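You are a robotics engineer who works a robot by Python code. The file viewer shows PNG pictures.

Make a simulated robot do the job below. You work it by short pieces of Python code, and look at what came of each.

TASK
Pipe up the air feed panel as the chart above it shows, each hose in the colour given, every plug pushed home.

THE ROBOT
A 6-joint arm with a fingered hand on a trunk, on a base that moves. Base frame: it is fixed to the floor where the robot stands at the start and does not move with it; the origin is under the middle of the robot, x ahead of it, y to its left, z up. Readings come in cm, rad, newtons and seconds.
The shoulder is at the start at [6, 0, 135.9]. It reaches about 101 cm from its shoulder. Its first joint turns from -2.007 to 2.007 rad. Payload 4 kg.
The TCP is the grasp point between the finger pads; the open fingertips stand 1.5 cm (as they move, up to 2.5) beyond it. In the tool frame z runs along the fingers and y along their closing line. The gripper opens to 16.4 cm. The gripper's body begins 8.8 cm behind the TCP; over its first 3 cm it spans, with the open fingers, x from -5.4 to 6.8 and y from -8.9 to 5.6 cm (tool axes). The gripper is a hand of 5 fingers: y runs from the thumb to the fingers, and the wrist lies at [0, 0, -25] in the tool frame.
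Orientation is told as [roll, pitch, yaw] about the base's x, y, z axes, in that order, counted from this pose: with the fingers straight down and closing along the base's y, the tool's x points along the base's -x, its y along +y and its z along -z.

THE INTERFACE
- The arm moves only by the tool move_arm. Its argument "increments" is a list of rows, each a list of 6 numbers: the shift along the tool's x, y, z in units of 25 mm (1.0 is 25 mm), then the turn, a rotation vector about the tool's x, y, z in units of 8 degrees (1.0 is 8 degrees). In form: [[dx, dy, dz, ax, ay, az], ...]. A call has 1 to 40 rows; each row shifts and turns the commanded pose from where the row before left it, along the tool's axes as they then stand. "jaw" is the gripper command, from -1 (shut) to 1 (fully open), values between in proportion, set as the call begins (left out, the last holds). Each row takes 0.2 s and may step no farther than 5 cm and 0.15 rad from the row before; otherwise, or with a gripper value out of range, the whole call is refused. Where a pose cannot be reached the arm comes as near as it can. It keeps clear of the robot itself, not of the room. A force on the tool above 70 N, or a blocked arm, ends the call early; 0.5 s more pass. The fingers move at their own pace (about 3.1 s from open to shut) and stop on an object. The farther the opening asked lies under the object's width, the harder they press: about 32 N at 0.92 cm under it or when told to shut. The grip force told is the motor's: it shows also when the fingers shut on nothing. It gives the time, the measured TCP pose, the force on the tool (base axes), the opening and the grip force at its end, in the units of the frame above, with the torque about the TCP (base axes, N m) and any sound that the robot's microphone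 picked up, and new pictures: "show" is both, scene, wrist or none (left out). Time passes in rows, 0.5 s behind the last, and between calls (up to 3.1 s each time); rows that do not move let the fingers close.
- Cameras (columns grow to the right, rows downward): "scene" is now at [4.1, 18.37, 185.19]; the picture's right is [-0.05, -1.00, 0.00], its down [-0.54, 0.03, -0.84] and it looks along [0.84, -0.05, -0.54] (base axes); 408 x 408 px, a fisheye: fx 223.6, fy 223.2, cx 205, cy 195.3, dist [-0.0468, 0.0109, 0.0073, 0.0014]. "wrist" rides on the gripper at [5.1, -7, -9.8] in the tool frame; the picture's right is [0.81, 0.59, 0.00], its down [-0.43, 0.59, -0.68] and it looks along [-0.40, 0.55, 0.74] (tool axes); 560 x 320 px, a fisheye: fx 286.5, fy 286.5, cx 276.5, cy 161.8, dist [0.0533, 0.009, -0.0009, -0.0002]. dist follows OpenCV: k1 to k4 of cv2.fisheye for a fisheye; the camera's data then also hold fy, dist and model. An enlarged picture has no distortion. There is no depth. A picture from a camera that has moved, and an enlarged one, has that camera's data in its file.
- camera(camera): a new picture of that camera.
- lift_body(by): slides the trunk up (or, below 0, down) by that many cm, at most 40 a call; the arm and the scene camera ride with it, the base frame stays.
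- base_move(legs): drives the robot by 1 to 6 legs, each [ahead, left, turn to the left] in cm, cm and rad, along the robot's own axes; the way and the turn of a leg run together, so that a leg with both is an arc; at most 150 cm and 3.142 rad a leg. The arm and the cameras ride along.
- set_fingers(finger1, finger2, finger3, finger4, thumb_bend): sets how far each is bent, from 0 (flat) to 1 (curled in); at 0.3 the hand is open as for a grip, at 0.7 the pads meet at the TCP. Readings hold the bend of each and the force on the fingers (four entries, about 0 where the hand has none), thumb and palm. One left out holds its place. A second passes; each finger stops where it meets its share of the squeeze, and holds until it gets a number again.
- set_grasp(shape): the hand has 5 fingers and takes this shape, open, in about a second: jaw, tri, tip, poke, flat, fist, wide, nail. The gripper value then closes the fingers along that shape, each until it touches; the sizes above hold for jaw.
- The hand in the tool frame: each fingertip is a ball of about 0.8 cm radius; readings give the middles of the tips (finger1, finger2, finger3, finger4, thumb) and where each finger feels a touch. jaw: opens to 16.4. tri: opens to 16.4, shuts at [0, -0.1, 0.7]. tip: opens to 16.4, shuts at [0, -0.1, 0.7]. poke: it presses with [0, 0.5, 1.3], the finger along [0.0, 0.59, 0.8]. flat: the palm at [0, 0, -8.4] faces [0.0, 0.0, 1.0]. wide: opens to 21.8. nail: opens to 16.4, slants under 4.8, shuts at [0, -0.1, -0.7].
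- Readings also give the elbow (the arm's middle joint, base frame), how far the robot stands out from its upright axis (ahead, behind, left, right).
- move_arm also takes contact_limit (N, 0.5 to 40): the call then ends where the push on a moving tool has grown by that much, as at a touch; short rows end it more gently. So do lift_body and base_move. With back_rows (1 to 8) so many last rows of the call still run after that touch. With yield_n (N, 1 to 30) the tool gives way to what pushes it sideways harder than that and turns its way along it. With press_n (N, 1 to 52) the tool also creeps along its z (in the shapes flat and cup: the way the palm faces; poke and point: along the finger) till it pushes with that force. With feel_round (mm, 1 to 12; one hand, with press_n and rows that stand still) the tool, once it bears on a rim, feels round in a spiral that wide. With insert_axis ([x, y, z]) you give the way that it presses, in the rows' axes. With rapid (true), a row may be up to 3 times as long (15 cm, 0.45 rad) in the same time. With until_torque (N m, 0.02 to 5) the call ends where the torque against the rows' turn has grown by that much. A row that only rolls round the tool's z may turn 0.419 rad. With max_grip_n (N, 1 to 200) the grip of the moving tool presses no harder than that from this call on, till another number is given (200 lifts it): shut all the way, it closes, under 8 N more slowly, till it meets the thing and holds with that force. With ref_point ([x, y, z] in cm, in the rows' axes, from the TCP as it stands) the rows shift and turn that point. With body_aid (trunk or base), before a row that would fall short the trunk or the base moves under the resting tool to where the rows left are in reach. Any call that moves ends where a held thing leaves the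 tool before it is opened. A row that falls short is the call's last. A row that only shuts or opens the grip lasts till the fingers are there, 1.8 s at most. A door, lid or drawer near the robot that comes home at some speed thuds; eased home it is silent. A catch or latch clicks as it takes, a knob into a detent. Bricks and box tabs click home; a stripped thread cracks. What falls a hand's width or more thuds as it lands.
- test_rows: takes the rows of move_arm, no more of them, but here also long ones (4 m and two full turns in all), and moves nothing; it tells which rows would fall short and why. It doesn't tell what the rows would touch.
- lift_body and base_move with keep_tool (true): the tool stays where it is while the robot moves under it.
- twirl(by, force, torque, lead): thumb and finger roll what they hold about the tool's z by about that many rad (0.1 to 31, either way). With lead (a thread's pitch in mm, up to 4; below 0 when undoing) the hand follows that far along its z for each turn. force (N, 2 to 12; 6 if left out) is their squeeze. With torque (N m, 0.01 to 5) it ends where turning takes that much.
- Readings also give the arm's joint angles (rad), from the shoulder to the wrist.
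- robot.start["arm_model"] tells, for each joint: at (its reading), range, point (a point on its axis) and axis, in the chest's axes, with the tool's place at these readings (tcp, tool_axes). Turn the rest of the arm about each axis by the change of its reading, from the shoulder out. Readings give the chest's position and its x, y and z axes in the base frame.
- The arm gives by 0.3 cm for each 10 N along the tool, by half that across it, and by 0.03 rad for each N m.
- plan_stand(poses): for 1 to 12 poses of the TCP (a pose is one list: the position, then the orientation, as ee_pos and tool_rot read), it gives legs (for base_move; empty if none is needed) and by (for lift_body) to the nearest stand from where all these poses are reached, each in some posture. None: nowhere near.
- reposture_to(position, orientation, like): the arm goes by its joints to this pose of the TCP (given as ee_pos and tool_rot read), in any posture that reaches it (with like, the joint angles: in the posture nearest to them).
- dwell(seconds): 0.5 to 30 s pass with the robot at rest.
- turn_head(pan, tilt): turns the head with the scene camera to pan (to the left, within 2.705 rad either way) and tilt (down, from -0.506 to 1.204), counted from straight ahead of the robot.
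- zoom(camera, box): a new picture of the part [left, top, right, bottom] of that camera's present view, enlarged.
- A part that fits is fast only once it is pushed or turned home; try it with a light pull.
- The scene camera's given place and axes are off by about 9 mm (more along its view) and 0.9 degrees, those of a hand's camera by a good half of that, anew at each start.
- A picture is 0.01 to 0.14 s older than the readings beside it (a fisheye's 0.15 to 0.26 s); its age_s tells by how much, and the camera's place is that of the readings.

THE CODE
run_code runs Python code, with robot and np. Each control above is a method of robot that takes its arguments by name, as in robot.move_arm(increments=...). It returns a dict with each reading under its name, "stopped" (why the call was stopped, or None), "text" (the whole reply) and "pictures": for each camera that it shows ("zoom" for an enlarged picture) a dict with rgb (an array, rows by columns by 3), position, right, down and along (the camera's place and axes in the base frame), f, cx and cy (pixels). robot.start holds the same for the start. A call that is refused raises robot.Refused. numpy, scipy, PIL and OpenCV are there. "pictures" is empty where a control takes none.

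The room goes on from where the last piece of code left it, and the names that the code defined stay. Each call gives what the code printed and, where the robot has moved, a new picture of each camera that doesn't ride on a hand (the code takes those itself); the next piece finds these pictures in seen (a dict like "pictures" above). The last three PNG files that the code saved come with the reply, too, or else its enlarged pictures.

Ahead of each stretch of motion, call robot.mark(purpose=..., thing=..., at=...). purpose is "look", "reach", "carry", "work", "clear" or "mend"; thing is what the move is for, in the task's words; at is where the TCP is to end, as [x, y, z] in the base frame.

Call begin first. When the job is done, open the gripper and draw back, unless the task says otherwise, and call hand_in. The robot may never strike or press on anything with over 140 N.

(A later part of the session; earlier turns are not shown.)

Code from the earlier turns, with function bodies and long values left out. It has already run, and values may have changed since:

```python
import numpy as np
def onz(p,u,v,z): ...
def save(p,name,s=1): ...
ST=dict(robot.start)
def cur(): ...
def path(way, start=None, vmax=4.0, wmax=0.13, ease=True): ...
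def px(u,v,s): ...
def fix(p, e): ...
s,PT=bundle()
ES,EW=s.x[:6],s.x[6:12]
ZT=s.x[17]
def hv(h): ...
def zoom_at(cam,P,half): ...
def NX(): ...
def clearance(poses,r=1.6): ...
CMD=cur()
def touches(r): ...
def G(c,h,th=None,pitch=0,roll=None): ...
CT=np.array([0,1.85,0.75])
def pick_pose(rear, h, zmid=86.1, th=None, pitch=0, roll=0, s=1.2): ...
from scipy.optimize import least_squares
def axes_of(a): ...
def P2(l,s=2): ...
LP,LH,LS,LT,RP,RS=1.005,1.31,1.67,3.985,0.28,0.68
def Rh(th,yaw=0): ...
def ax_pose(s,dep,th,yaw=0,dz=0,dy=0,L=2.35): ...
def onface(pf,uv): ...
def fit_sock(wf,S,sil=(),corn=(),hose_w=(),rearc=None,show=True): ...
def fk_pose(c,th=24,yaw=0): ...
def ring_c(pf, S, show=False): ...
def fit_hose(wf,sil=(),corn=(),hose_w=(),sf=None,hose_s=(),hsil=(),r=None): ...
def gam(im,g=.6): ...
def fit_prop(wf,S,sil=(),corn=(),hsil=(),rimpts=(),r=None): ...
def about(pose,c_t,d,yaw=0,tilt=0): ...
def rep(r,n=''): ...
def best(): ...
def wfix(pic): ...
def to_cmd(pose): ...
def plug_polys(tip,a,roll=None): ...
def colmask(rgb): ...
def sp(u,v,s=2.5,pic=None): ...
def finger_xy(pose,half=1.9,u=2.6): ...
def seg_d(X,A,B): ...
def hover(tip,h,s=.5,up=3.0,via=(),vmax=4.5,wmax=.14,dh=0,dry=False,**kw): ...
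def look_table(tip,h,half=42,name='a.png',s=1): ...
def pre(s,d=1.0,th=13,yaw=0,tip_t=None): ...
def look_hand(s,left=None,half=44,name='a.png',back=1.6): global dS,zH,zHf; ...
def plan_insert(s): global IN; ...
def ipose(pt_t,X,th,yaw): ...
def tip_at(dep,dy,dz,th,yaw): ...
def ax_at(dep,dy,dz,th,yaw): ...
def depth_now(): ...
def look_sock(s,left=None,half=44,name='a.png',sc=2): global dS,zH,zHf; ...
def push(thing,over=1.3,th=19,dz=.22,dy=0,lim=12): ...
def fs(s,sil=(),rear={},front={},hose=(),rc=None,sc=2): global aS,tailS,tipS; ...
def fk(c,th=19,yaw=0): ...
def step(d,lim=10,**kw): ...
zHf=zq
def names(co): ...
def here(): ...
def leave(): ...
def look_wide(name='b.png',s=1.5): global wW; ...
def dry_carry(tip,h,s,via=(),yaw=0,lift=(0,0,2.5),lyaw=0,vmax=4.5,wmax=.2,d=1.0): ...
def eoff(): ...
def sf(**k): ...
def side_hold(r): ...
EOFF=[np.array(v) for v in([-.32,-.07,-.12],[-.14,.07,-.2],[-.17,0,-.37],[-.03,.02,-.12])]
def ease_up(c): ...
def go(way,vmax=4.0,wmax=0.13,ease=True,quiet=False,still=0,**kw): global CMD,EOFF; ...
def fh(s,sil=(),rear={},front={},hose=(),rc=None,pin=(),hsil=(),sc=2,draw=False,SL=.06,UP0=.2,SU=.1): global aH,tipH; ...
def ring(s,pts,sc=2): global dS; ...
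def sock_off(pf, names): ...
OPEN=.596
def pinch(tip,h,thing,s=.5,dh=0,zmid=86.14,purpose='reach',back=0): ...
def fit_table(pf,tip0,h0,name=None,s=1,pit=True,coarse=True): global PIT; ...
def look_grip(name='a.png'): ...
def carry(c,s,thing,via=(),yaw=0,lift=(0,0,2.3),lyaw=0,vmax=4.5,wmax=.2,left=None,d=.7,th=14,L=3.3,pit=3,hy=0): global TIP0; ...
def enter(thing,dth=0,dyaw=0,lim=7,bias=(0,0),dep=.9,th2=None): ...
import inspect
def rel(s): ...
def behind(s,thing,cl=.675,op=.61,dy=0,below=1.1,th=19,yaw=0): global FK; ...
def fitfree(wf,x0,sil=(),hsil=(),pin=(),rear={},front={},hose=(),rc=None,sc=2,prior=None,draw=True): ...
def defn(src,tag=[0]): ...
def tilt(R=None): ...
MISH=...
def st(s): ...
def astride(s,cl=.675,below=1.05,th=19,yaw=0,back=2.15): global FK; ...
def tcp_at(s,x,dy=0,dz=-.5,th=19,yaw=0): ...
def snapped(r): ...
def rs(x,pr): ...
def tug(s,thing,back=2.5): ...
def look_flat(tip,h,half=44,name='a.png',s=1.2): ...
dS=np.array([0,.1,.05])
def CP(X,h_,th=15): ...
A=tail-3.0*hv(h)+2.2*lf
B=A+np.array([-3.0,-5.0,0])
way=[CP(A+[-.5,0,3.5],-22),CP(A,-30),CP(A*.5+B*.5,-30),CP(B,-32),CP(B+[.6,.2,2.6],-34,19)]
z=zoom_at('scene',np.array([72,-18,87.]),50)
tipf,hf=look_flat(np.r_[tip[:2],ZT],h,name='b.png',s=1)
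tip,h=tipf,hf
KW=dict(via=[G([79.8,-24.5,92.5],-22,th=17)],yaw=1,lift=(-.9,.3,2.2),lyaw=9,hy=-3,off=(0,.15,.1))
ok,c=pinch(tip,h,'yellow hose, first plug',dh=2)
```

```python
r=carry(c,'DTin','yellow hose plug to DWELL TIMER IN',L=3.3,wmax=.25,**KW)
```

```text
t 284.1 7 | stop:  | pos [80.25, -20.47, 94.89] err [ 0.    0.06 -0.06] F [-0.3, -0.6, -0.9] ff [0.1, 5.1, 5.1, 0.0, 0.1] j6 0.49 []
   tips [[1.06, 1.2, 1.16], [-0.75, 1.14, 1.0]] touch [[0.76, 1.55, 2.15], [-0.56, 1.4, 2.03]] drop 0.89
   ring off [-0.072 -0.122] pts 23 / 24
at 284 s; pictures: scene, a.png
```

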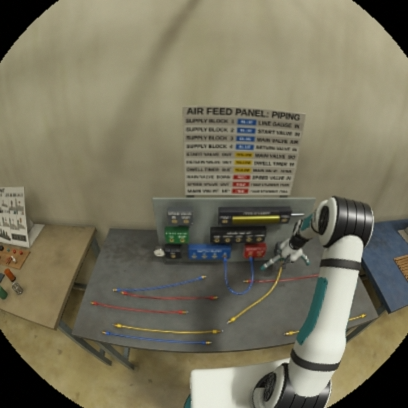

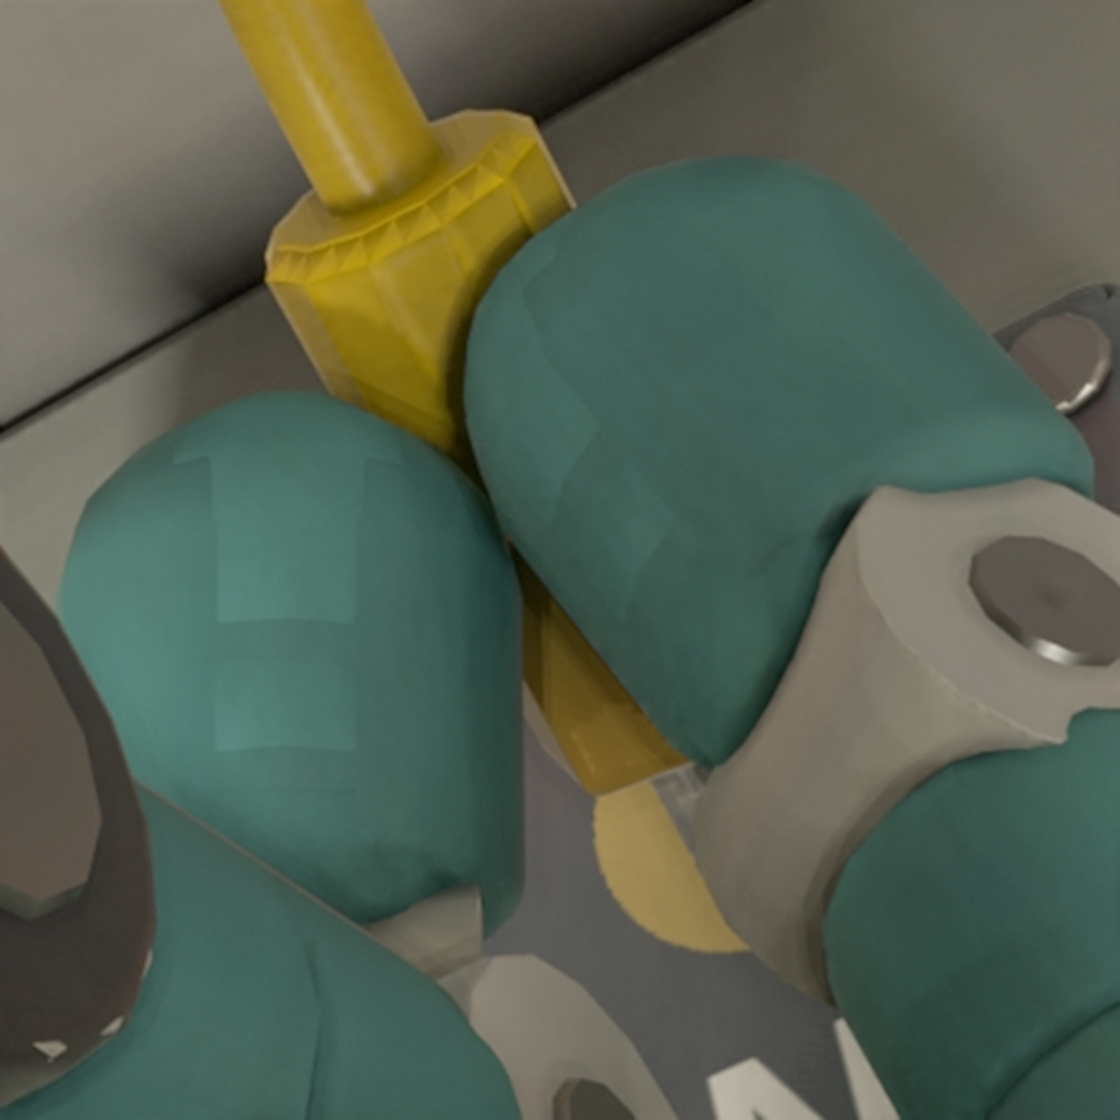

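```python
print(ST['text'][:900])
S=PT['DTin']+dS;p,R=cur();tc=np.array([touches(ST)[1],touches(ST)[2]]);mid=p+R@tc.mean(0)
t_,a_,b=fitfree(zHf,np.r_[S-.5*NX(),0,20],sil=[(266,265),(274,226),(310,190),(470,111),(530,118),(553,160),(575,207),(285,315),(325,385)],front={1:(594,795)},hsil=[(527,690),(560,742)],pin=[(655,790),(672,825)],hose=[(290,0),(335,90),(375,170)],rc=(385,185),prior=lambda t,a:[((mid-t)@axes_of(a)[0])/.06])
l_,u_=axes_of(a_);print('tip-S',t_-S)
for nm,X in(('nail2',tc[0]),('nail3',tc[1]),('tip2',ST['fingertips'][1]),('tip3',ST['fingertips'][2])):
    e=p+R@np.array(X)-t_;print(nm,'L %.2f lat %.2f up %.2f'%(-e@a_,e@l_,e@u_))
```

```text
clock: 284.1
ee_pos: [80.25, -20.47, 94.89]
tool_rot: [0.265, -0.004, -1.58]
wrist_force: [-0.3, -0.6, -0.9]
torque: [-0.01, 0.01, 0.0]
grip_width: 11.72
gripper_force: 4.8
shape: fingers
bend: [0.01, 0.63, 0.64, 0.02, 1.0]
finger forces: [0.1, 5.1, 5.1, 0.0, 0.1, 0.0]
fingertips: [[11.2, -3.54, -1.1], [1.06, 1.2, 1.16], [-0.75, 1.14, 1.0], [-11.15, -3.66, -1.1], [0.05, 2.9, -4.05]]
touch: [-, [0.76, 1.55, 2.15], [-0.56, 1.4, 2.03], -, -]
joint angles: [0.374, 0.731, 0.0, 1.676, 0.192, 0.49, -0.52]
elbow: [45.52, -9.41, 146.54]
joints allow a turn about the tool's z of: [3.491, -2.443]
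trunk travel left (down, up): [-75.7, 23.3]
robot x, y, heading: [14.47, 0.01, 0.008]
stands out: [68.9, 33.2, 30.8, 33.2]
chest position: [15.19, 0.05, 122.83]
chest axes: [[1.0, 0.0045, -0.0018], [-0.0045, 1.0, -0.0001], [0.0018, 0.0001, 1.0]]
head pan, tilt: [-0.052, 0.572]
tip [ 84.79 -20.72  94.6 ] head -5.4 pitch 30.6 roll 1.27 curv [ 0.03 -0.01] sd [0.09 0.05 0.13 1.   3.22] rms 0.43 max 1.0
tip-S [-0.686  0.262  0.987]
nail2 L 2.92 lat 0.68 up 0.12
nail3 L 2.90 lat -0.65 up 0.21
tip2 L 3.02 lat 0.92 up 1.18
tip3 L 2.86 lat -0.89 up 1.26
at 284 s; pictures: b.png
```

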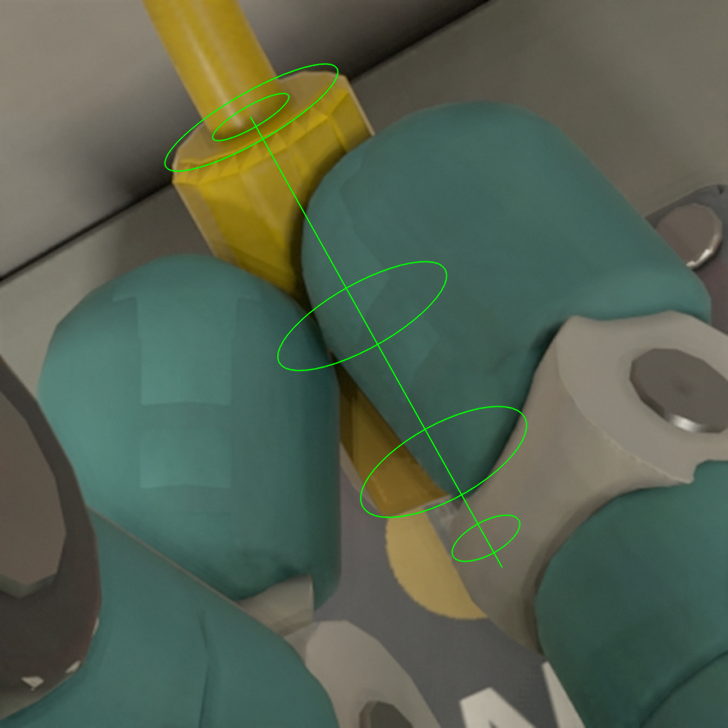

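```python
robot.mark(purpose='mend',thing='yellow hose plug to DWELL TIMER IN',at=[float(x) for x in CMD[0]+[.45,-.23,-.75]])
r=go([(CMD[0]+[.45,-.23,-.75],CMD[1])],vmax=.5,ease=False);st('DTin')
TIP0=R.T@(t_-p);look_hand('DTin')
```

```text
t 284.8 2 | stop:  | pos [80.61, -20.75, 94.29] err [-0.09  0.01  0.09] F [-0.4, -0.7, -0.2] ff [0.1, 5.3, 5.2, 0.0, 0.1] j6 0.49 []
   tips [[1.06, 1.2, 1.16], [-0.75, 1.14, 1.0]] touch [[0.71, 1.61, 2.11], [-0.54, 1.46, 2.0]] bend [0.63, 0.65] rel [-3.45  0.37 -0.06] tcp -4.87 th 15.2
   ring off [-0.04   0.019] pts 31 / 31
at 285 s; pictures: scene, a.png
```

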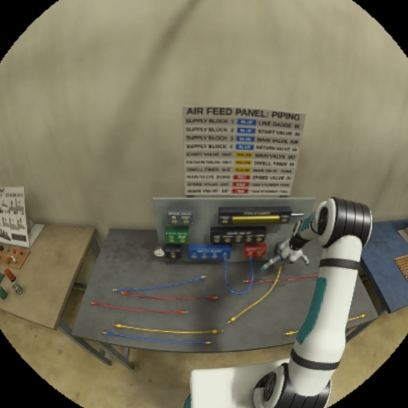

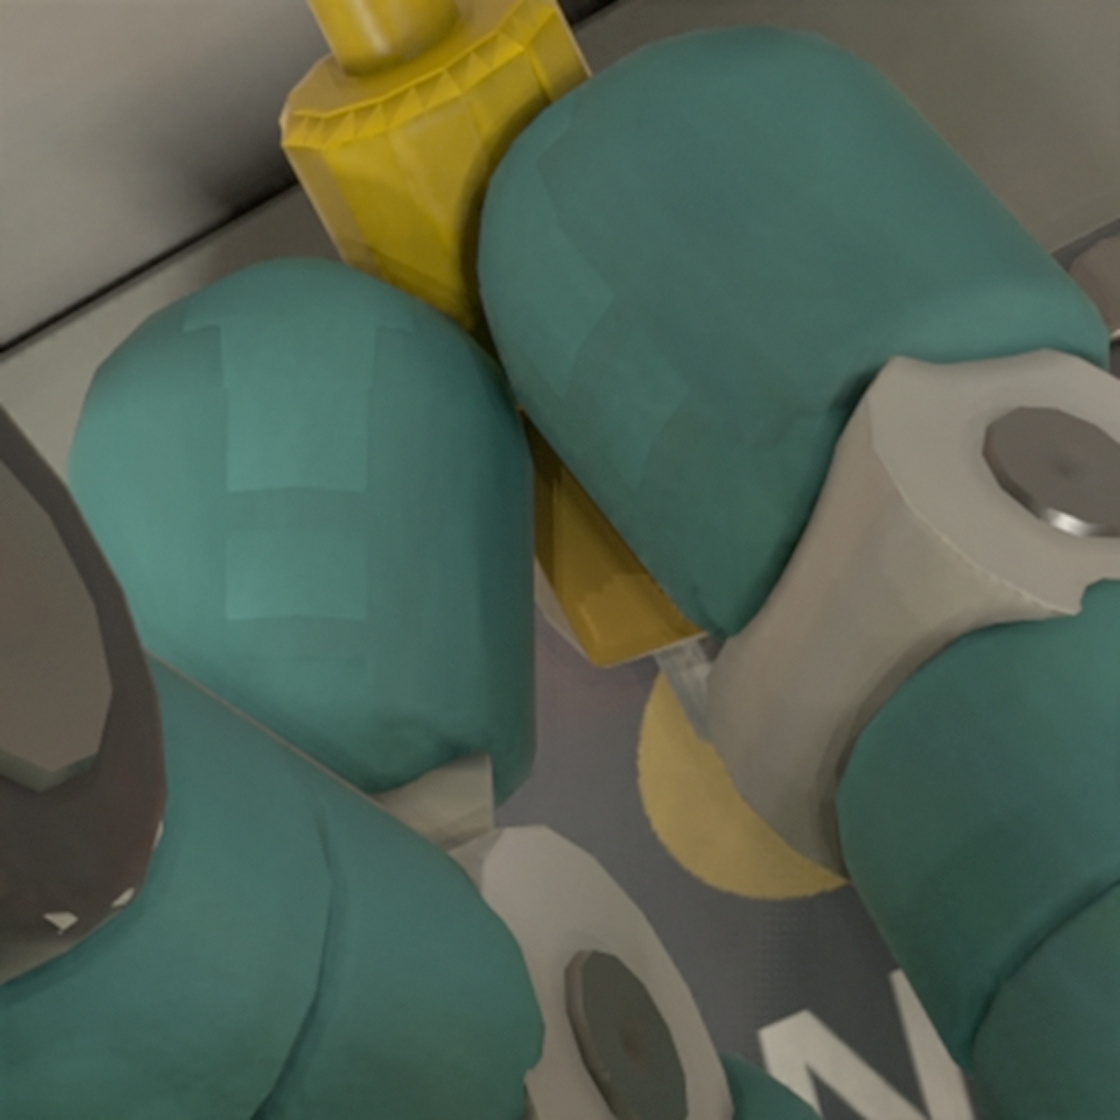

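```python
S=PT['DTin']+dS;p,R=cur();tc=np.array([touches(ST)[1],touches(ST)[2]]);mid=p+R@tc.mean(0)
t_,a_,b=fitfree(zHf,np.r_[S-.3*NX(),-5,30],sil=[(281,135),(289,95),(326,58),(572,37),(590,75),(300,182),(342,258)],front={1:(606,666)},hsil=[(540,565),(575,622)],pin=[(660,661),(690,715),(705,738)],hose=[(385,10)],rc=(400,48),prior=lambda t,a:[((mid-t)@axes_of(a)[0])/.05])
l_,u_=axes_of(a_);print('tip-S',t_-S,'ball centre',t_-.28*a_-S)
for nm,X in(('nail2',tc[0]),('nail3',tc[1]),('tip2',ST['fingertips'][1]),('tip3',ST['fingertips'][2])):
    e=p+R@np.array(X)-t_;print(nm,'L %.2f lat %.2f up %.2f'%(-e@a_,e@l_,e@u_))
```

```text
tip [ 85.35 -21.06  93.92] head -6.2 pitch 31.5 roll 1.27 curv [ 0. -0.] sd [0.1  0.07 0.14 1.11 3.47] rms 0.54 max 1.1
tip-S [-0.128 -0.114  0.163] ball centre [-0.364 -0.082  0.016]
nail2 L 2.98 lat 0.63 up 0.37
nail3 L 2.96 lat -0.63 up 0.44
tip2 L 3.14 lat 0.91 up 1.42
tip3 L 2.96 lat -0.90 up 1.48
at 285 s; pictures: b.png
```

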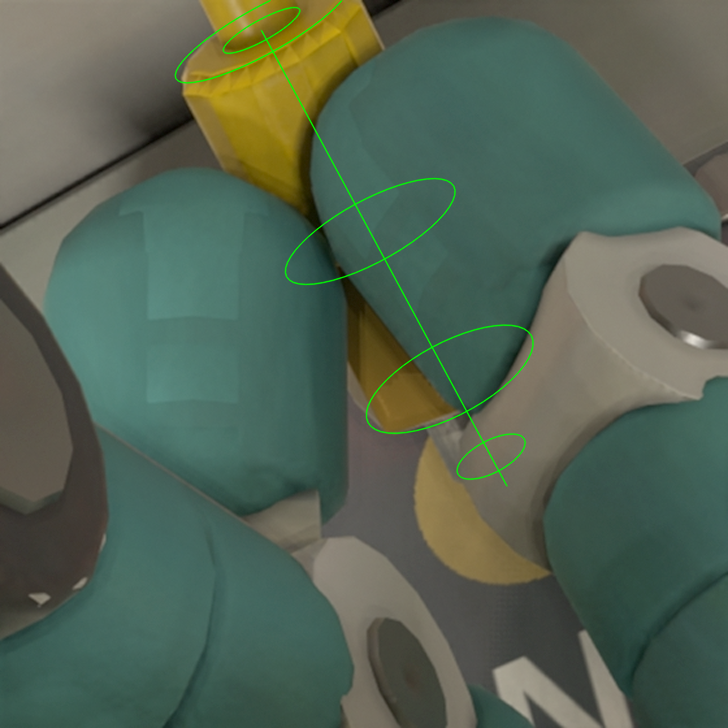

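```python
p0,R_=CMD
robot.mark(purpose='work',thing='yellow hose plug into DWELL TIMER IN',at=[float(x) for x in p0+[.85,-.3,1.4]])
r=go([(p0+[.2,.08,.01],R_),(p0+[.55,-.02,-.19],R_),(p0+[.85,-.02,-.12],R_)],vmax=.3,ease=False,contact_limit=3.5);st('DTin')
look_hand('DTin')
```

```text
t 286.0 4 | stop:  | pos [81.34, -20.6, 94.02] err [-0.21  0.18 -0.06] F [-1.2, -0.6, -0.7] ff [0.0, 5.7, 5.1, 0.1, 0.0] j6 0.499 []
   tips [[1.04, 1.41, 1.24], [-0.71, 0.81, 1.0]] touch [[0.58, 1.64, 1.99], [-0.41, 1.12, 1.8]] bend [0.63, 0.66] rel [-2.77  0.5  -0.52] tcp -4.14 th 15.2
   ring off [ 0.035 -0.066] pts 19 / 20
at 286 s; pictures: scene, a.png
```

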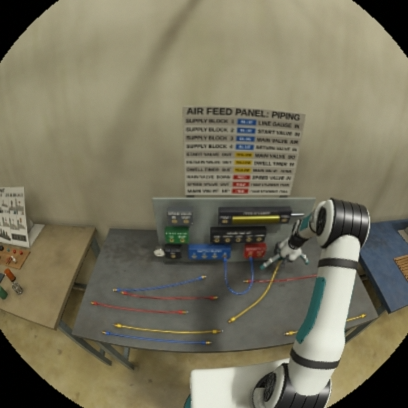

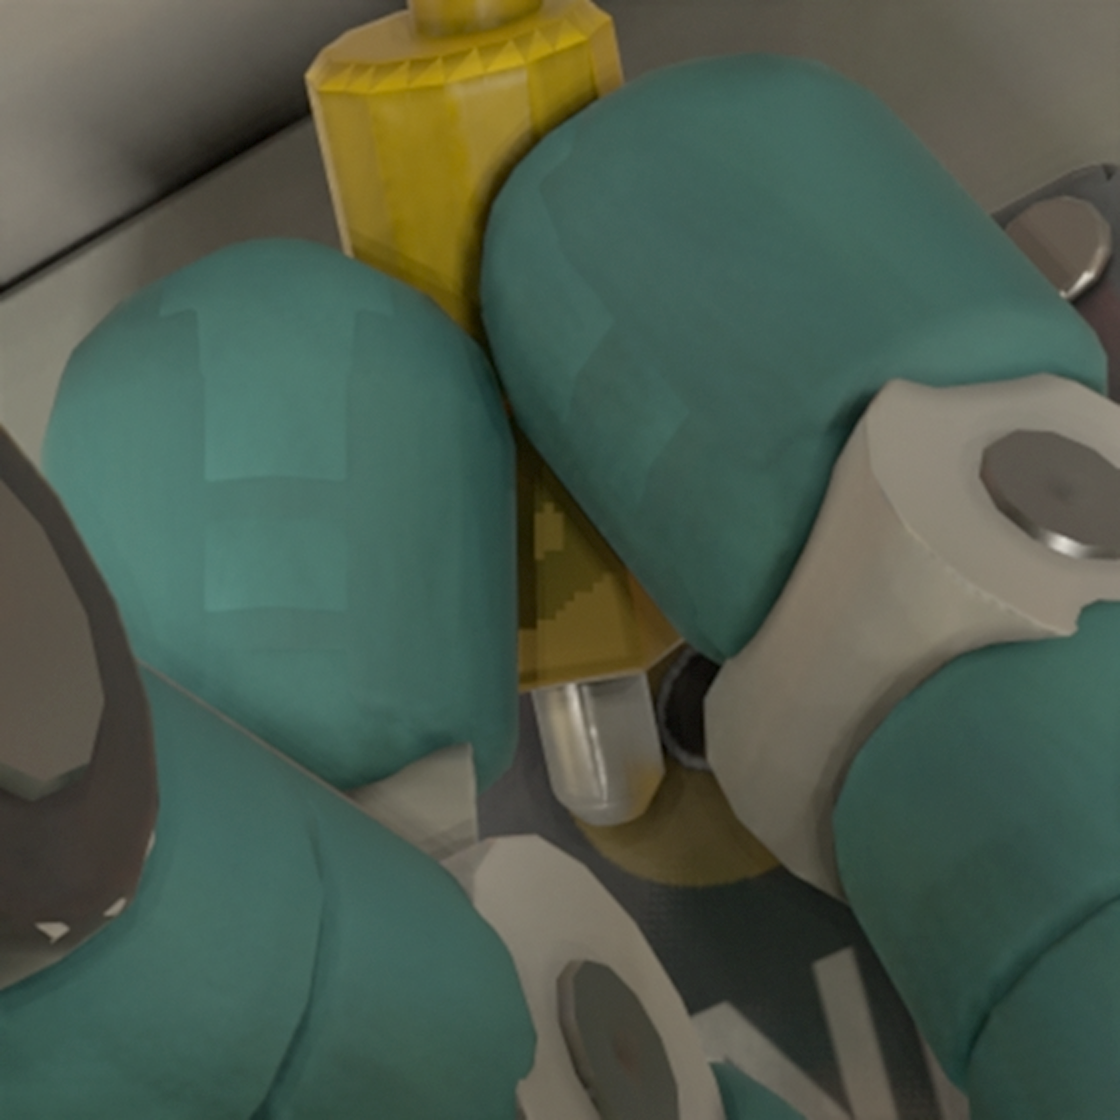

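```python
ring('DTin',[(585,830),(630,872),(690,886),(740,881),(778,866)]);S=PT['DTin']+dS
X=np.array([onface(zHf,q)-S for q in P2([(657,705),(665,748),(690,768),(672,668)])]);print('hole rim r',np.hypot(X[:,1],X[:,2]))
p,R=cur();tc=np.array([touches(ST)[1],touches(ST)[2]]);mid=p+R@tc.mean(0)
A_=dict(sil=[(305,76),(323,46),(372,22),(613,17),(622,80),(320,150),(343,250)],front={0:(645,673)},pin=[(534,700),(548,770),(575,815),(607,826),(640,815),(664,770),(652,700)],hose=[(475,8)],rc=(472,25))
for pr in(lambda t,a:[((mid-t)@axes_of(a)[0])/.05],lambda t,a:[((mid-t)@axes_of(a)[0])/.05,((t-.28*a-S)@NX()+.28)/.05]):
    t_,a_,b=fitfree(zHf,np.r_[S-.1*NX()+[0,-.7,.3],-20,35],prior=pr,**A_)
    l_,u_=axes_of(a_);print('tip-S',t_-S,'ball centre',t_-.28*a_-S)
    for nm,X in(('nail2',tc[0]),('nail3',tc[1]),('tip2',ST['fingertips'][1]),('tip3',ST['fingertips'][2])):
        e=p+R@np.array(X)-t_;print('  ',nm,'L %.2f lat %.2f up %.2f'%(-e@a_,e@l_,e@u_))
```

```text
ring [ 0.05 -0.06] max 0.5
hole rim r [0.401 0.388 0.372 0.402]
tip [ 85.59 -21.63  93.92] head -25.1 pitch 34.1 roll 1.20 curv [0. 0.] sd [0.06 0.03 0.06 0.36 1.77] rms 1.03 max 4.0
tip-S [ 0.117 -0.77   0.249] ball centre [-0.09  -0.666  0.092]
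   nail2 L 2.96 lat 0.46 up 0.32
   nail3 L 2.98 lat -0.67 up 0.39
   tip2 L 3.06 lat 0.69 up 1.19
   tip3 L 2.86 lat -1.16 up 1.15
tip [ 85.48 -21.58  94.  ] head -25.1 pitch 32.3 roll 1.22 curv [0. 0.] sd [0.06 0.03 0.05 0.37 1.97] rms 1.12 max 3.8
tip-S [ 0.004 -0.716  0.327] ball centre [-0.208 -0.61   0.178]
   nail2 L 2.90 lat 0.46 up 0.09
   nail3 L 2.93 lat -0.67 up 0.17
   tip2 L 3.04 lat 0.69 up 0.96
   tip3 L 2.83 lat -1.16 up 0.93
at 286 s; pictures: b.png
```

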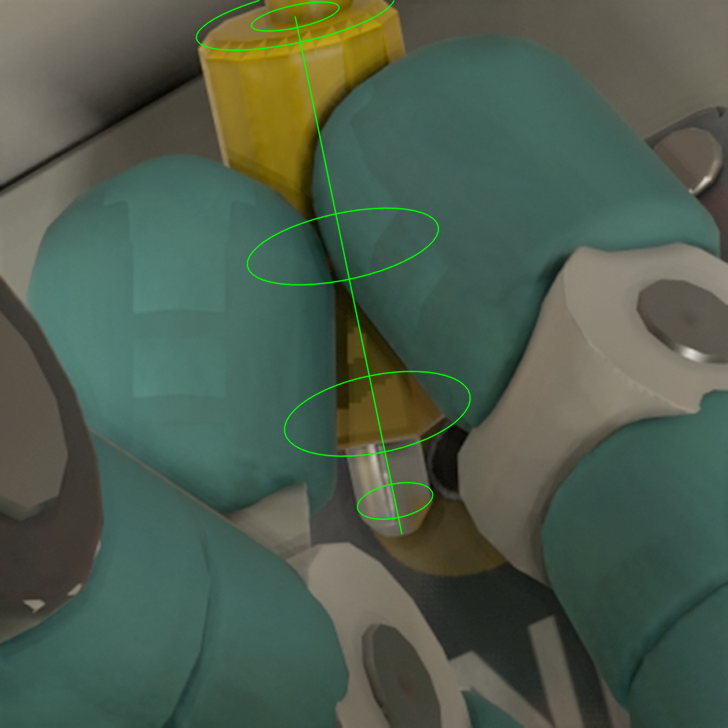

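```python
p0,R_=CMD
r=go([(p0+[-.02,.5,-.2],R_),(p0+[.12,.72,-.22],R_)],vmax=.3,ease=False,contact_limit=3.5);st('DTin')
look_hand('DTin')
```

```text
t 286.9 3 | stop:  | pos [81.63, -19.96, 93.84] err [-0.04  0.1  -0.02] F [-0.5, -0.4, 0.2] ff [0.1, 5.6, 4.8, 0.0, 0.1] j6 0.49 []
   tips [[0.93, 1.4, 1.24], [-0.71, 0.81, 1.0]] touch [[0.55, 1.58, 1.87], [-0.38, 1.08, 2.04]] bend [0.63, 0.66] rel [-2.49  0.99 -0.62] tcp -3.87 th 15.2
   ring off [0.139 0.008] pts 12 / 33
at 287 s; pictures: scene, a.png
```

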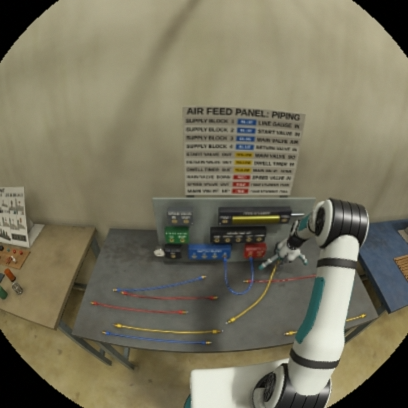

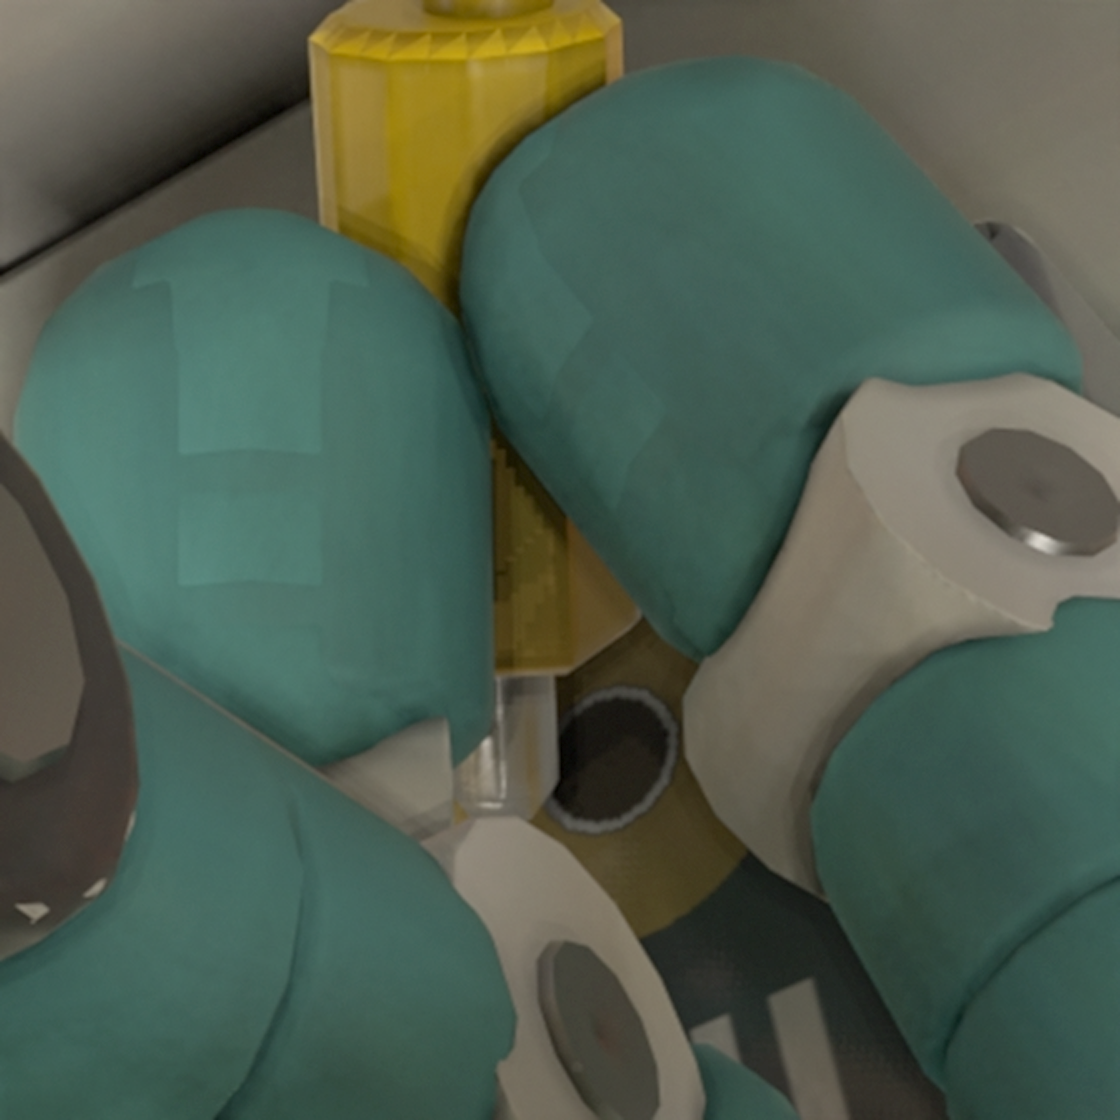

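```python
def hole(s,pts,r=.39,sc=2):
    global dS
    X=np.array([onface(zHf,q)-PT[s] for q in P2(pts,sc)])[:,1:]
    o=least_squares(lambda x:np.r_[(np.hypot(*(X-x).T)-r)/.01,x/.3],X.mean(0));dS=np.r_[0,o.x];print('hole',np.round(o.x,2),'max %.1f'%np.abs(o.fun).max())
hole('DTin',[(617,685),(660,698),(679,740),(662,790),(630,823),(590,833),(553,815),(570,712)]);S=PT['DTin']+dS
p,R=cur();tc=np.array([touches(ST)[1],touches(ST)[2]]);mid=p+R@tc.mean(0)
A_=dict(sil=[(309,40),(335,10),(622,18),(622,70),(314,130),(320,220)],front={0:(570,672),-1:(640,617)},pin=[(555,700),(557,780),(535,815)],rc=(487,-5))
t_,a_,b=fitfree(zHf,np.r_[S-.1*NX()+[0,-.6,0],-33,32],prior=lambda t,a:[((mid-t)@axes_of(a)[1]-.15)/.12,((t-.28*a-S)@NX()+.28)/.08],**A_)
l_,u_=axes_of(a_);print('tip-S',t_-S,'ball centre',t_-.28*a_-S,'pivot',mid-S)
```

```text
hole [ 0.14 -0.03] max 2.4
tip [ 85.39 -21.34  93.82] head -35.5 pitch 34.6 roll 1.21 curv [0. 0.] sd [0.06 0.03 0.06 0.68 1.91] rms 0.44 max 1.5
tip-S [-0.084 -0.575  0.114] ball centre [-0.268 -0.437 -0.045] pivot [-2.051  0.867 -1.403]
at 287 s; pictures: b.png
```

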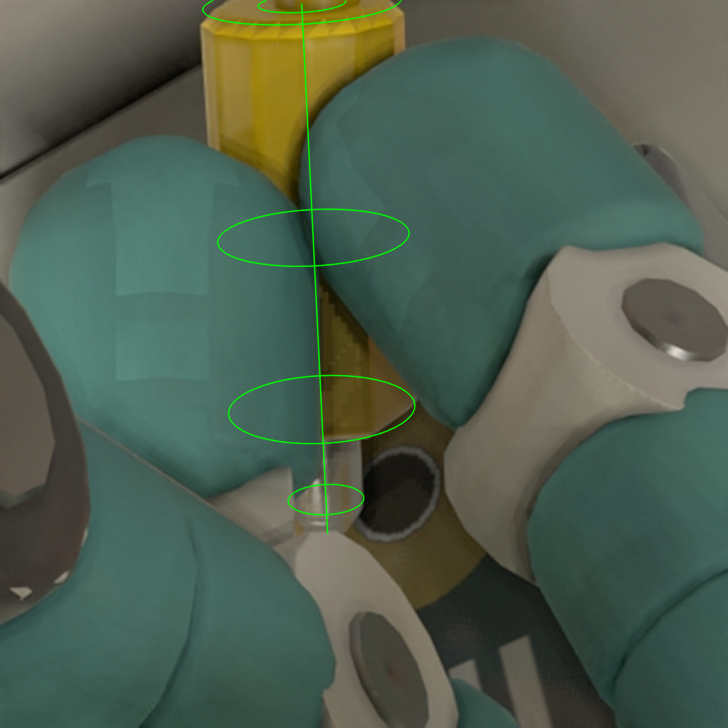

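```python
BT=R.T@(t_-.28*a_-p)
w1=about(CMD,BT,[-.05,.47,.04],0,-2.5);w2=about(CMD,BT,[.2,.5,.04],0,-4)
print(clearance([(w2[0]+cur()[0]-CMD[0],w2[1])],(1.7,11.7))['blocks'])
r=go([w1,w2],vmax=.3,wmax=.04,ease=False,contact_limit=3.5);st('DTin')
look_hand('DTin')
```

```text
(0.33, 'f3', 0)
t 288.4 3 | stop: stopped in row 3: the held thing left the tool; the commanded pose is  | pos [81.74, -19.43, 93.71] err [0. 0. 0.] F [0.1, -0.2, 0.3] ff [0.0, 0.0, 0.0, 0.1, 0.0] j6 0.389 []
   tips [[0.79, 1.27, 1.2], [-0.42, 0.81, 1.01]] touch [0, 0] bend [0.64, 0.67] rel [-2.39  1.51 -0.69] tcp -3.77 th 19.4
   ring off [ 0.118 -0.034] pts 20 / 22
at 288 s; pictures: scene, a.png
```

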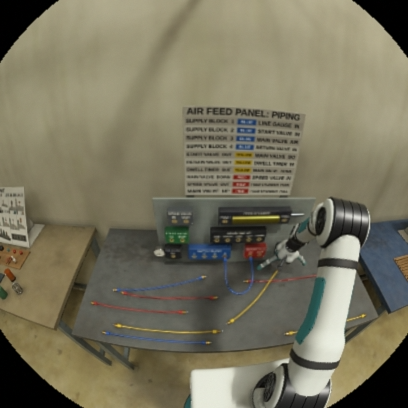

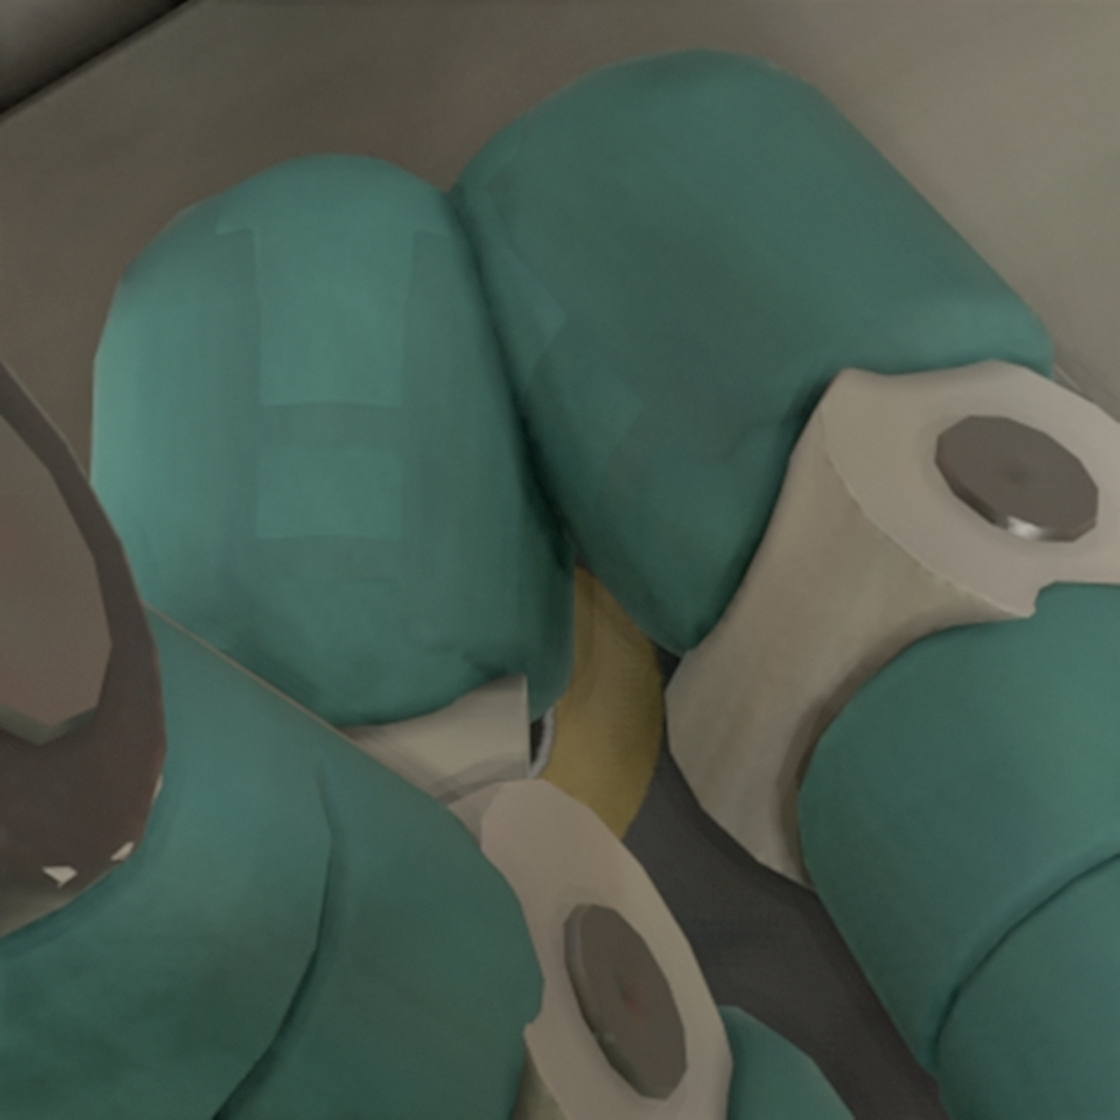

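```python
MISH.append('Y2 first plug fell a 2nd time (7 cm) after slipping to the nails')
z=zoom_at('scene',np.array([72,-14,87.]),50);save(z,'b.png',2.0);zsf=fix(z,ES)
look_wide('a.png',1.6)
```

```text
at 288 s; pictures: b.png, a.png
```

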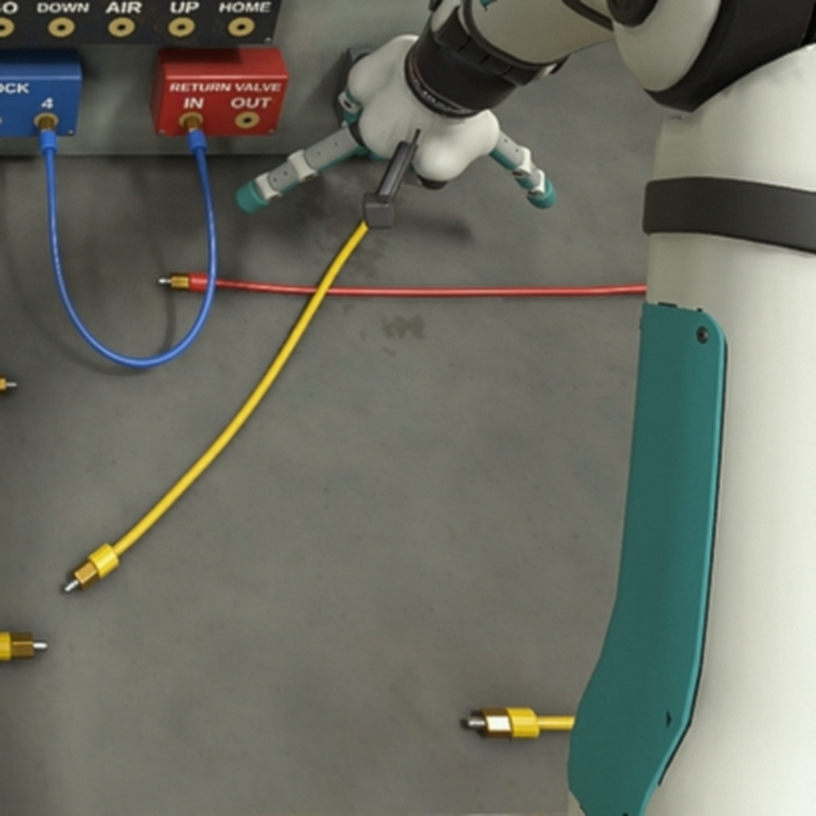

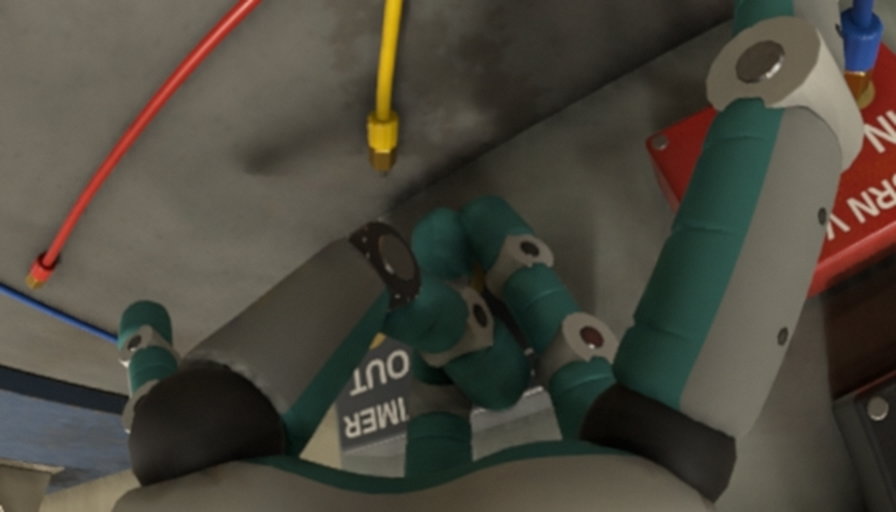

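```python
P0=onz(wW,*px(383,140,1.6),ZT);print(P0)
tip,h=look_table(P0+2.2*hv(-38),-38,half=36,s=1);tip,h=look_flat(np.r_[tip[:2],ZT],h,half=36,s=1)
TH=17
for dh in(0,6,12):
    pose=about(pick_pose(tip-LT*hv(h),h,zmid=86.1,s=.8),CT,[0,0,0],dh);print(TH,dh,clearance([pose],(2.9,11.7)))
```

```text
[ 84.031 -22.321  85.754]
   table plug [ 85.87 -23.9   85.7 ] h -41.0 pitch -3.3 fill 1.00
   table plug [ 85.93 -23.96  85.75] h -41.4 pitch 0.0 fill 0.99
17 0 {'table': (0.26, 'f1', 0), 'panel': (1.27, 'f2', 0), 'blocks': (-1.49, 'f2', 0), 'barrel': (4.52, 'wrist', 0)}
17 6 {'table': (0.26, 'f1', 0), 'panel': (1.46, 'f2', 0), 'blocks': (-1.27, 'f2', 0), 'barrel': (5.13, 'wrist', 0)}
17 12 {'table': (0.26, 'f1', 0), 'panel': (1.68, 'f2', 0), 'blocks': (-1.02, 'f2', 0), 'barrel': (5.73, 'wrist', 0)}
at 288 s; pictures: a.png
```

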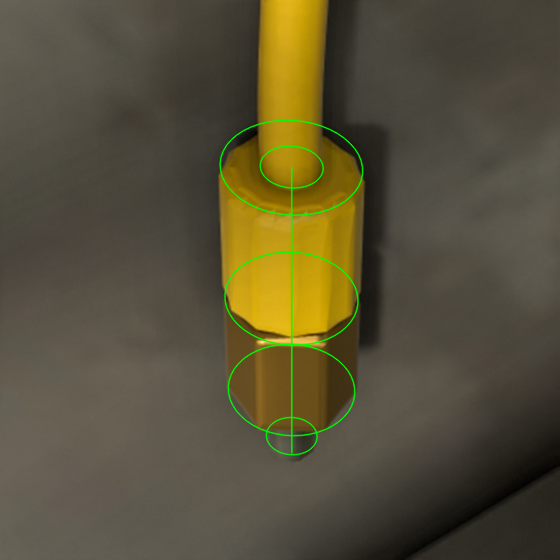

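```python
tail=tip-LT*hv(h);lf=hv(h+90)
A=tail-3.0*hv(h)+2.2*lf;A[2]=86.02;B=A-3.6*lf
tipE=tip-4.6*lf-.3*hv(h);hE=h-11
hov=about(pick_pose(tipE-LT*hv(hE),hE,zmid=86.0,s=.3),CT,[0,0,2.2])
way=[CP(A+[-1.0,0,3.5],-28),CP(A,h+3),CP(A*.5+B*.5,h+3),CP(B,h),hov]
ps=path(way,CMD,2.2,.12);print(len(ps),clearance(ps[1:],(1.2,11.7)),clearance([hov],(3.05,11.7)))
robot.mark(purpose='mend',thing='yellow hose, out from under the dwell timer',at=[float(x) for x in hov[0]])
EOFF[:]=[np.array([0,.05,0.])]
r=go([to_cmd(w) for w in way],vmax=2.2,wmax=.12)
r=sf(finger2=OPEN,finger3=OPEN)
tip,h=look_table(tipE,hE,half=50,s=1);tip,h=look_flat(np.r_[tip[:2],ZT],h)
```

```text
11 {'table': (0.17, 'f2', 5), 'panel': (2.53, 'f1', 9), 'blocks': (0.87, 'f2', 5), 'barrel': (4.52, 'wrist', 5)} {'table': (2.36, 'f1', 0), 'panel': (2.53, 'f1', 0), 'blocks': (0.56, 'f2', 0), 'barrel': (5.66, 'wrist', 0)}
t 291.0 11 | stop:  | pos [79.46, -22.94, 88.24] err [ 0.26 -0.18 -0.14] F [0.1, 0.1, 0.8] ff [0.0, 0.0, 0.0, 0.0, 0.1] j6 0.419 []
t 292.2 fingers | stop:  | pos [79.46, -22.91, 88.23] err [ 0.26 -0.15 -0.15] F [-1.1, 0.5, 0.3] ff [0.0, 0.1, 0.0, 0.0, 0.0] j6 0.419 []
   table plug [ 82.13 -27.98  85.72] h -58.8 pitch -2.2 fill 0.99
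   table plug [ 82.2  -28.03  85.75] h -57.5 pitch 0.0 fill 0.98
at 292 s; pictures: scene, a.png
```

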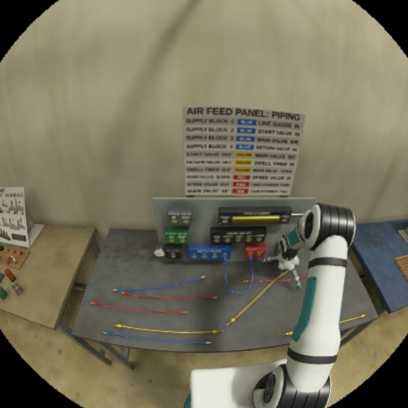

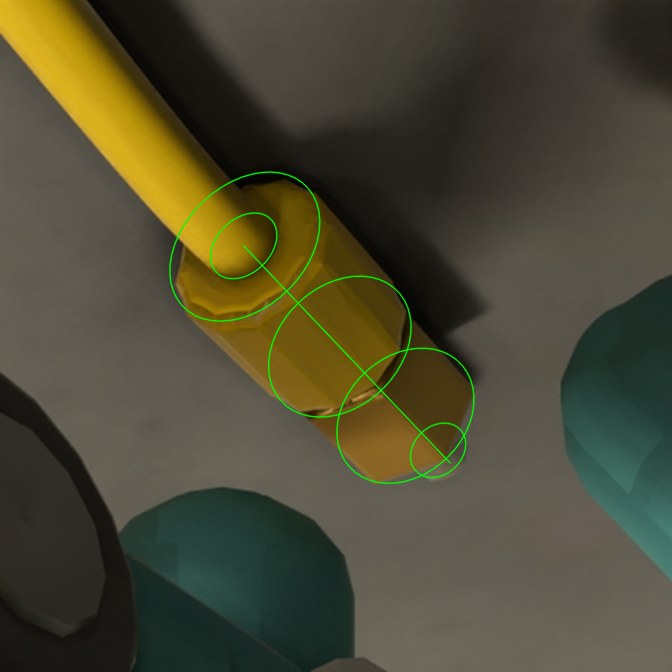

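```python
defn('''
def path2(way,start,vmax=4.2,wmax=.18,vz=1.3):
    fine=[start]+path(way,start,.25,.012,False);z0=start[0][2];c=[0.]
    for A,B in zip(fine[:-1],fine[1:]):
        d=B[0]-A[0];v=np.interp(A[0][2]-z0,[0,6,12],[vz,vz,3.2])
        c.append(c[-1]+max(np.linalg.norm(d)/vmax,abs(d[2])/v,Rot.from_matrix(A[1].T@B[1]).magnitude()/wmax)+1e-9)
    c=np.array(c);n=int(np.ceil(c[-1]+.7));w=np.ones(n);w[0]=.7;w[-1]=.5;u=np.cumsum(w)/w.sum()*c[-1];out=[]
    for x in u:
        i=min(np.searchsorted(c,x,side='right')-1,len(c)-2);f=(x-c[i])/(c[i+1]-c[i]);A,B=fine[i],fine[i+1]
        out.append((A[0]+f*(B[0]-A[0]),A[1]@Rot.from_rotvec(f*Rot.from_matrix(A[1].T@B[1]).as_rotvec()).as_matrix()))
    return out
def run(ps,still=0,**kw):
    global CMD
    rows=rows_from(ps,CMD)+[[0.]*6]*still;r=upd(robot.move_arm(increments=rows,**kw),True)
    if r['stopped']: CMD=cur();EOFF.clear()
    else:
        CMD=ps[-1]
        if np.linalg.norm(r['wrist_force'])<2: EOFF.append(cur()[0]-CMD[0])
    rep(r,len(rows));return r
def carry(c,s,thing,via=(),yaw=0,lift=(0,0,2.3),lyaw=0,vmax=4.2,wmax=.19,left=None,d=.6,th=15.5,L=3.2,pit=5.5,hy=0,off=(0,.08,.05),dry=False):
    global TIP0
    ar=np.radians(TH-pit);TIP0=np.array([0,1.13,1.47])+L*np.array([np.sin(np.radians(hy)),np.cos(ar),np.sin(ar)])
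    pe=pre(s,d,th,yaw);pe=(pe[0]+off+[.1,0,0],pe[1])
    ps=path2([about(c,CT,lift,lyaw)]+list(via)+[pe],c if dry else CMD,vmax,wmax)
    if dry:
        T_=np.array([p+R@TIP0 for p,R in ps]);print(len(ps),'rows',clearance(ps,(1.75,11.7)),'pin x',np.round((T_-PT[s])@NX(),1)[-4:])
        print(robot.test_rows(increments=rows_from([c]+ps,CMD))['text'].split('fingertips')[0].strip());return
    robot.mark(purpose='carry',thing=thing,at=[float(x) for x in pe[0]])
    r=run(ps,1,rapid=True);print('   tips',r['fingertips'][1:3],'touch',(touches(r) or [0]*3)[1:3],'drop',toff())
    look_hand(s,left);return r
''')
defn(inspect.getsource(pinch).replace("if not ok and r['wrist_force'][2]>3:","if r['wrist_force'][2]>(6.5 if ok else 3):").replace("toff()<.22","toff()<.18"))
KW=dict(via=[G([80.2,-23.2,91.5],-25,th=17)],yaw=1,lift=(-.7,.3,2.0),lyaw=9,hy=-3,off=(0,.1,.05))
pp=about(pick_pose(tip-LT*hv(h),h,zmid=86.06,s=.82),CT,[0,0,0],2);print(clearance([pp],(3.05,11.7)))
carry(pp,'DTin','',dry=True,**KW)
```

```text
{'table': (0.22, 'f1', 0), 'panel': (1.8, 'f1', 0), 'blocks': (0.71, 'f2', 0), 'barrel': (5.95, 'wrist', 0)}
8 rows {'table': (0.8, 'f2', 0), 'panel': (2.89, 'f1', 0), 'blocks': (1.49, 'f3', 7), 'barrel': (6.26, 'wrist', 7)} pin x [-2.8 -2.2 -1.1 -0.5]
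every row is in reach
at 292 s; pictures: scene
```

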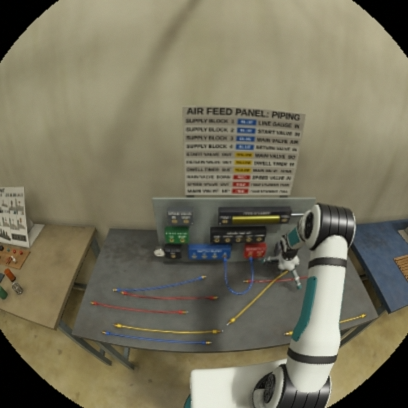

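```python
ok,c=pinch(tip,h,'yellow hose, first plug',s=.82,dh=2,zmid=86.06,purpose='mend');print(ok)
L0,y0=look_grip('b.png')
```

```text
t 293.1 3 | stop:  | pos [79.24, -23.78, 86.34] err [ 0.04 -0.15  0.01] F [-0.3, -0.6, -0.7] ff [0.0, 0.0, 0.0, 0.0, 0.0] j6 0.419 []
   table plug [ 82.16 -27.59  85.75] h -57.4 pitch 0.0 fill 0.94
   off along -0.36 lat 0.33 dz -0.07
t 293.8 1 | stop:  | pos [79.51, -23.37, 86.33] err [ 0.24 -0.15  0.06] F [-0.2, -0.3, -0.3] ff [0.1, 0.0, 0.0, 0.0, 0.0] j6 0.421 []
t 294.9 fingers | stop:  | pos [79.5, -23.32, 86.6] err [ 0.23 -0.1   0.33] F [1.0, -1.8, 6.4] ff [0.1, 6.5, 6.4, 0.0, 0.1] j6 0.421 []
   tips [[1.19, 1.42, 1.16], [-1.21, 1.34, 1.17]] touch [[0.72, 1.35, 1.22], [-0.65, 1.25, 1.19]] drop 0.06
True
   table plug [ 82.19 -27.73  85.74] h -58.2 pitch -1.1 fill 0.99
   pinch to tip 3.51 (table 3.51), lat 0.11 up 0.09, yaw in hand -3.0
at 295 s; pictures: scene, c.png, b.png
```

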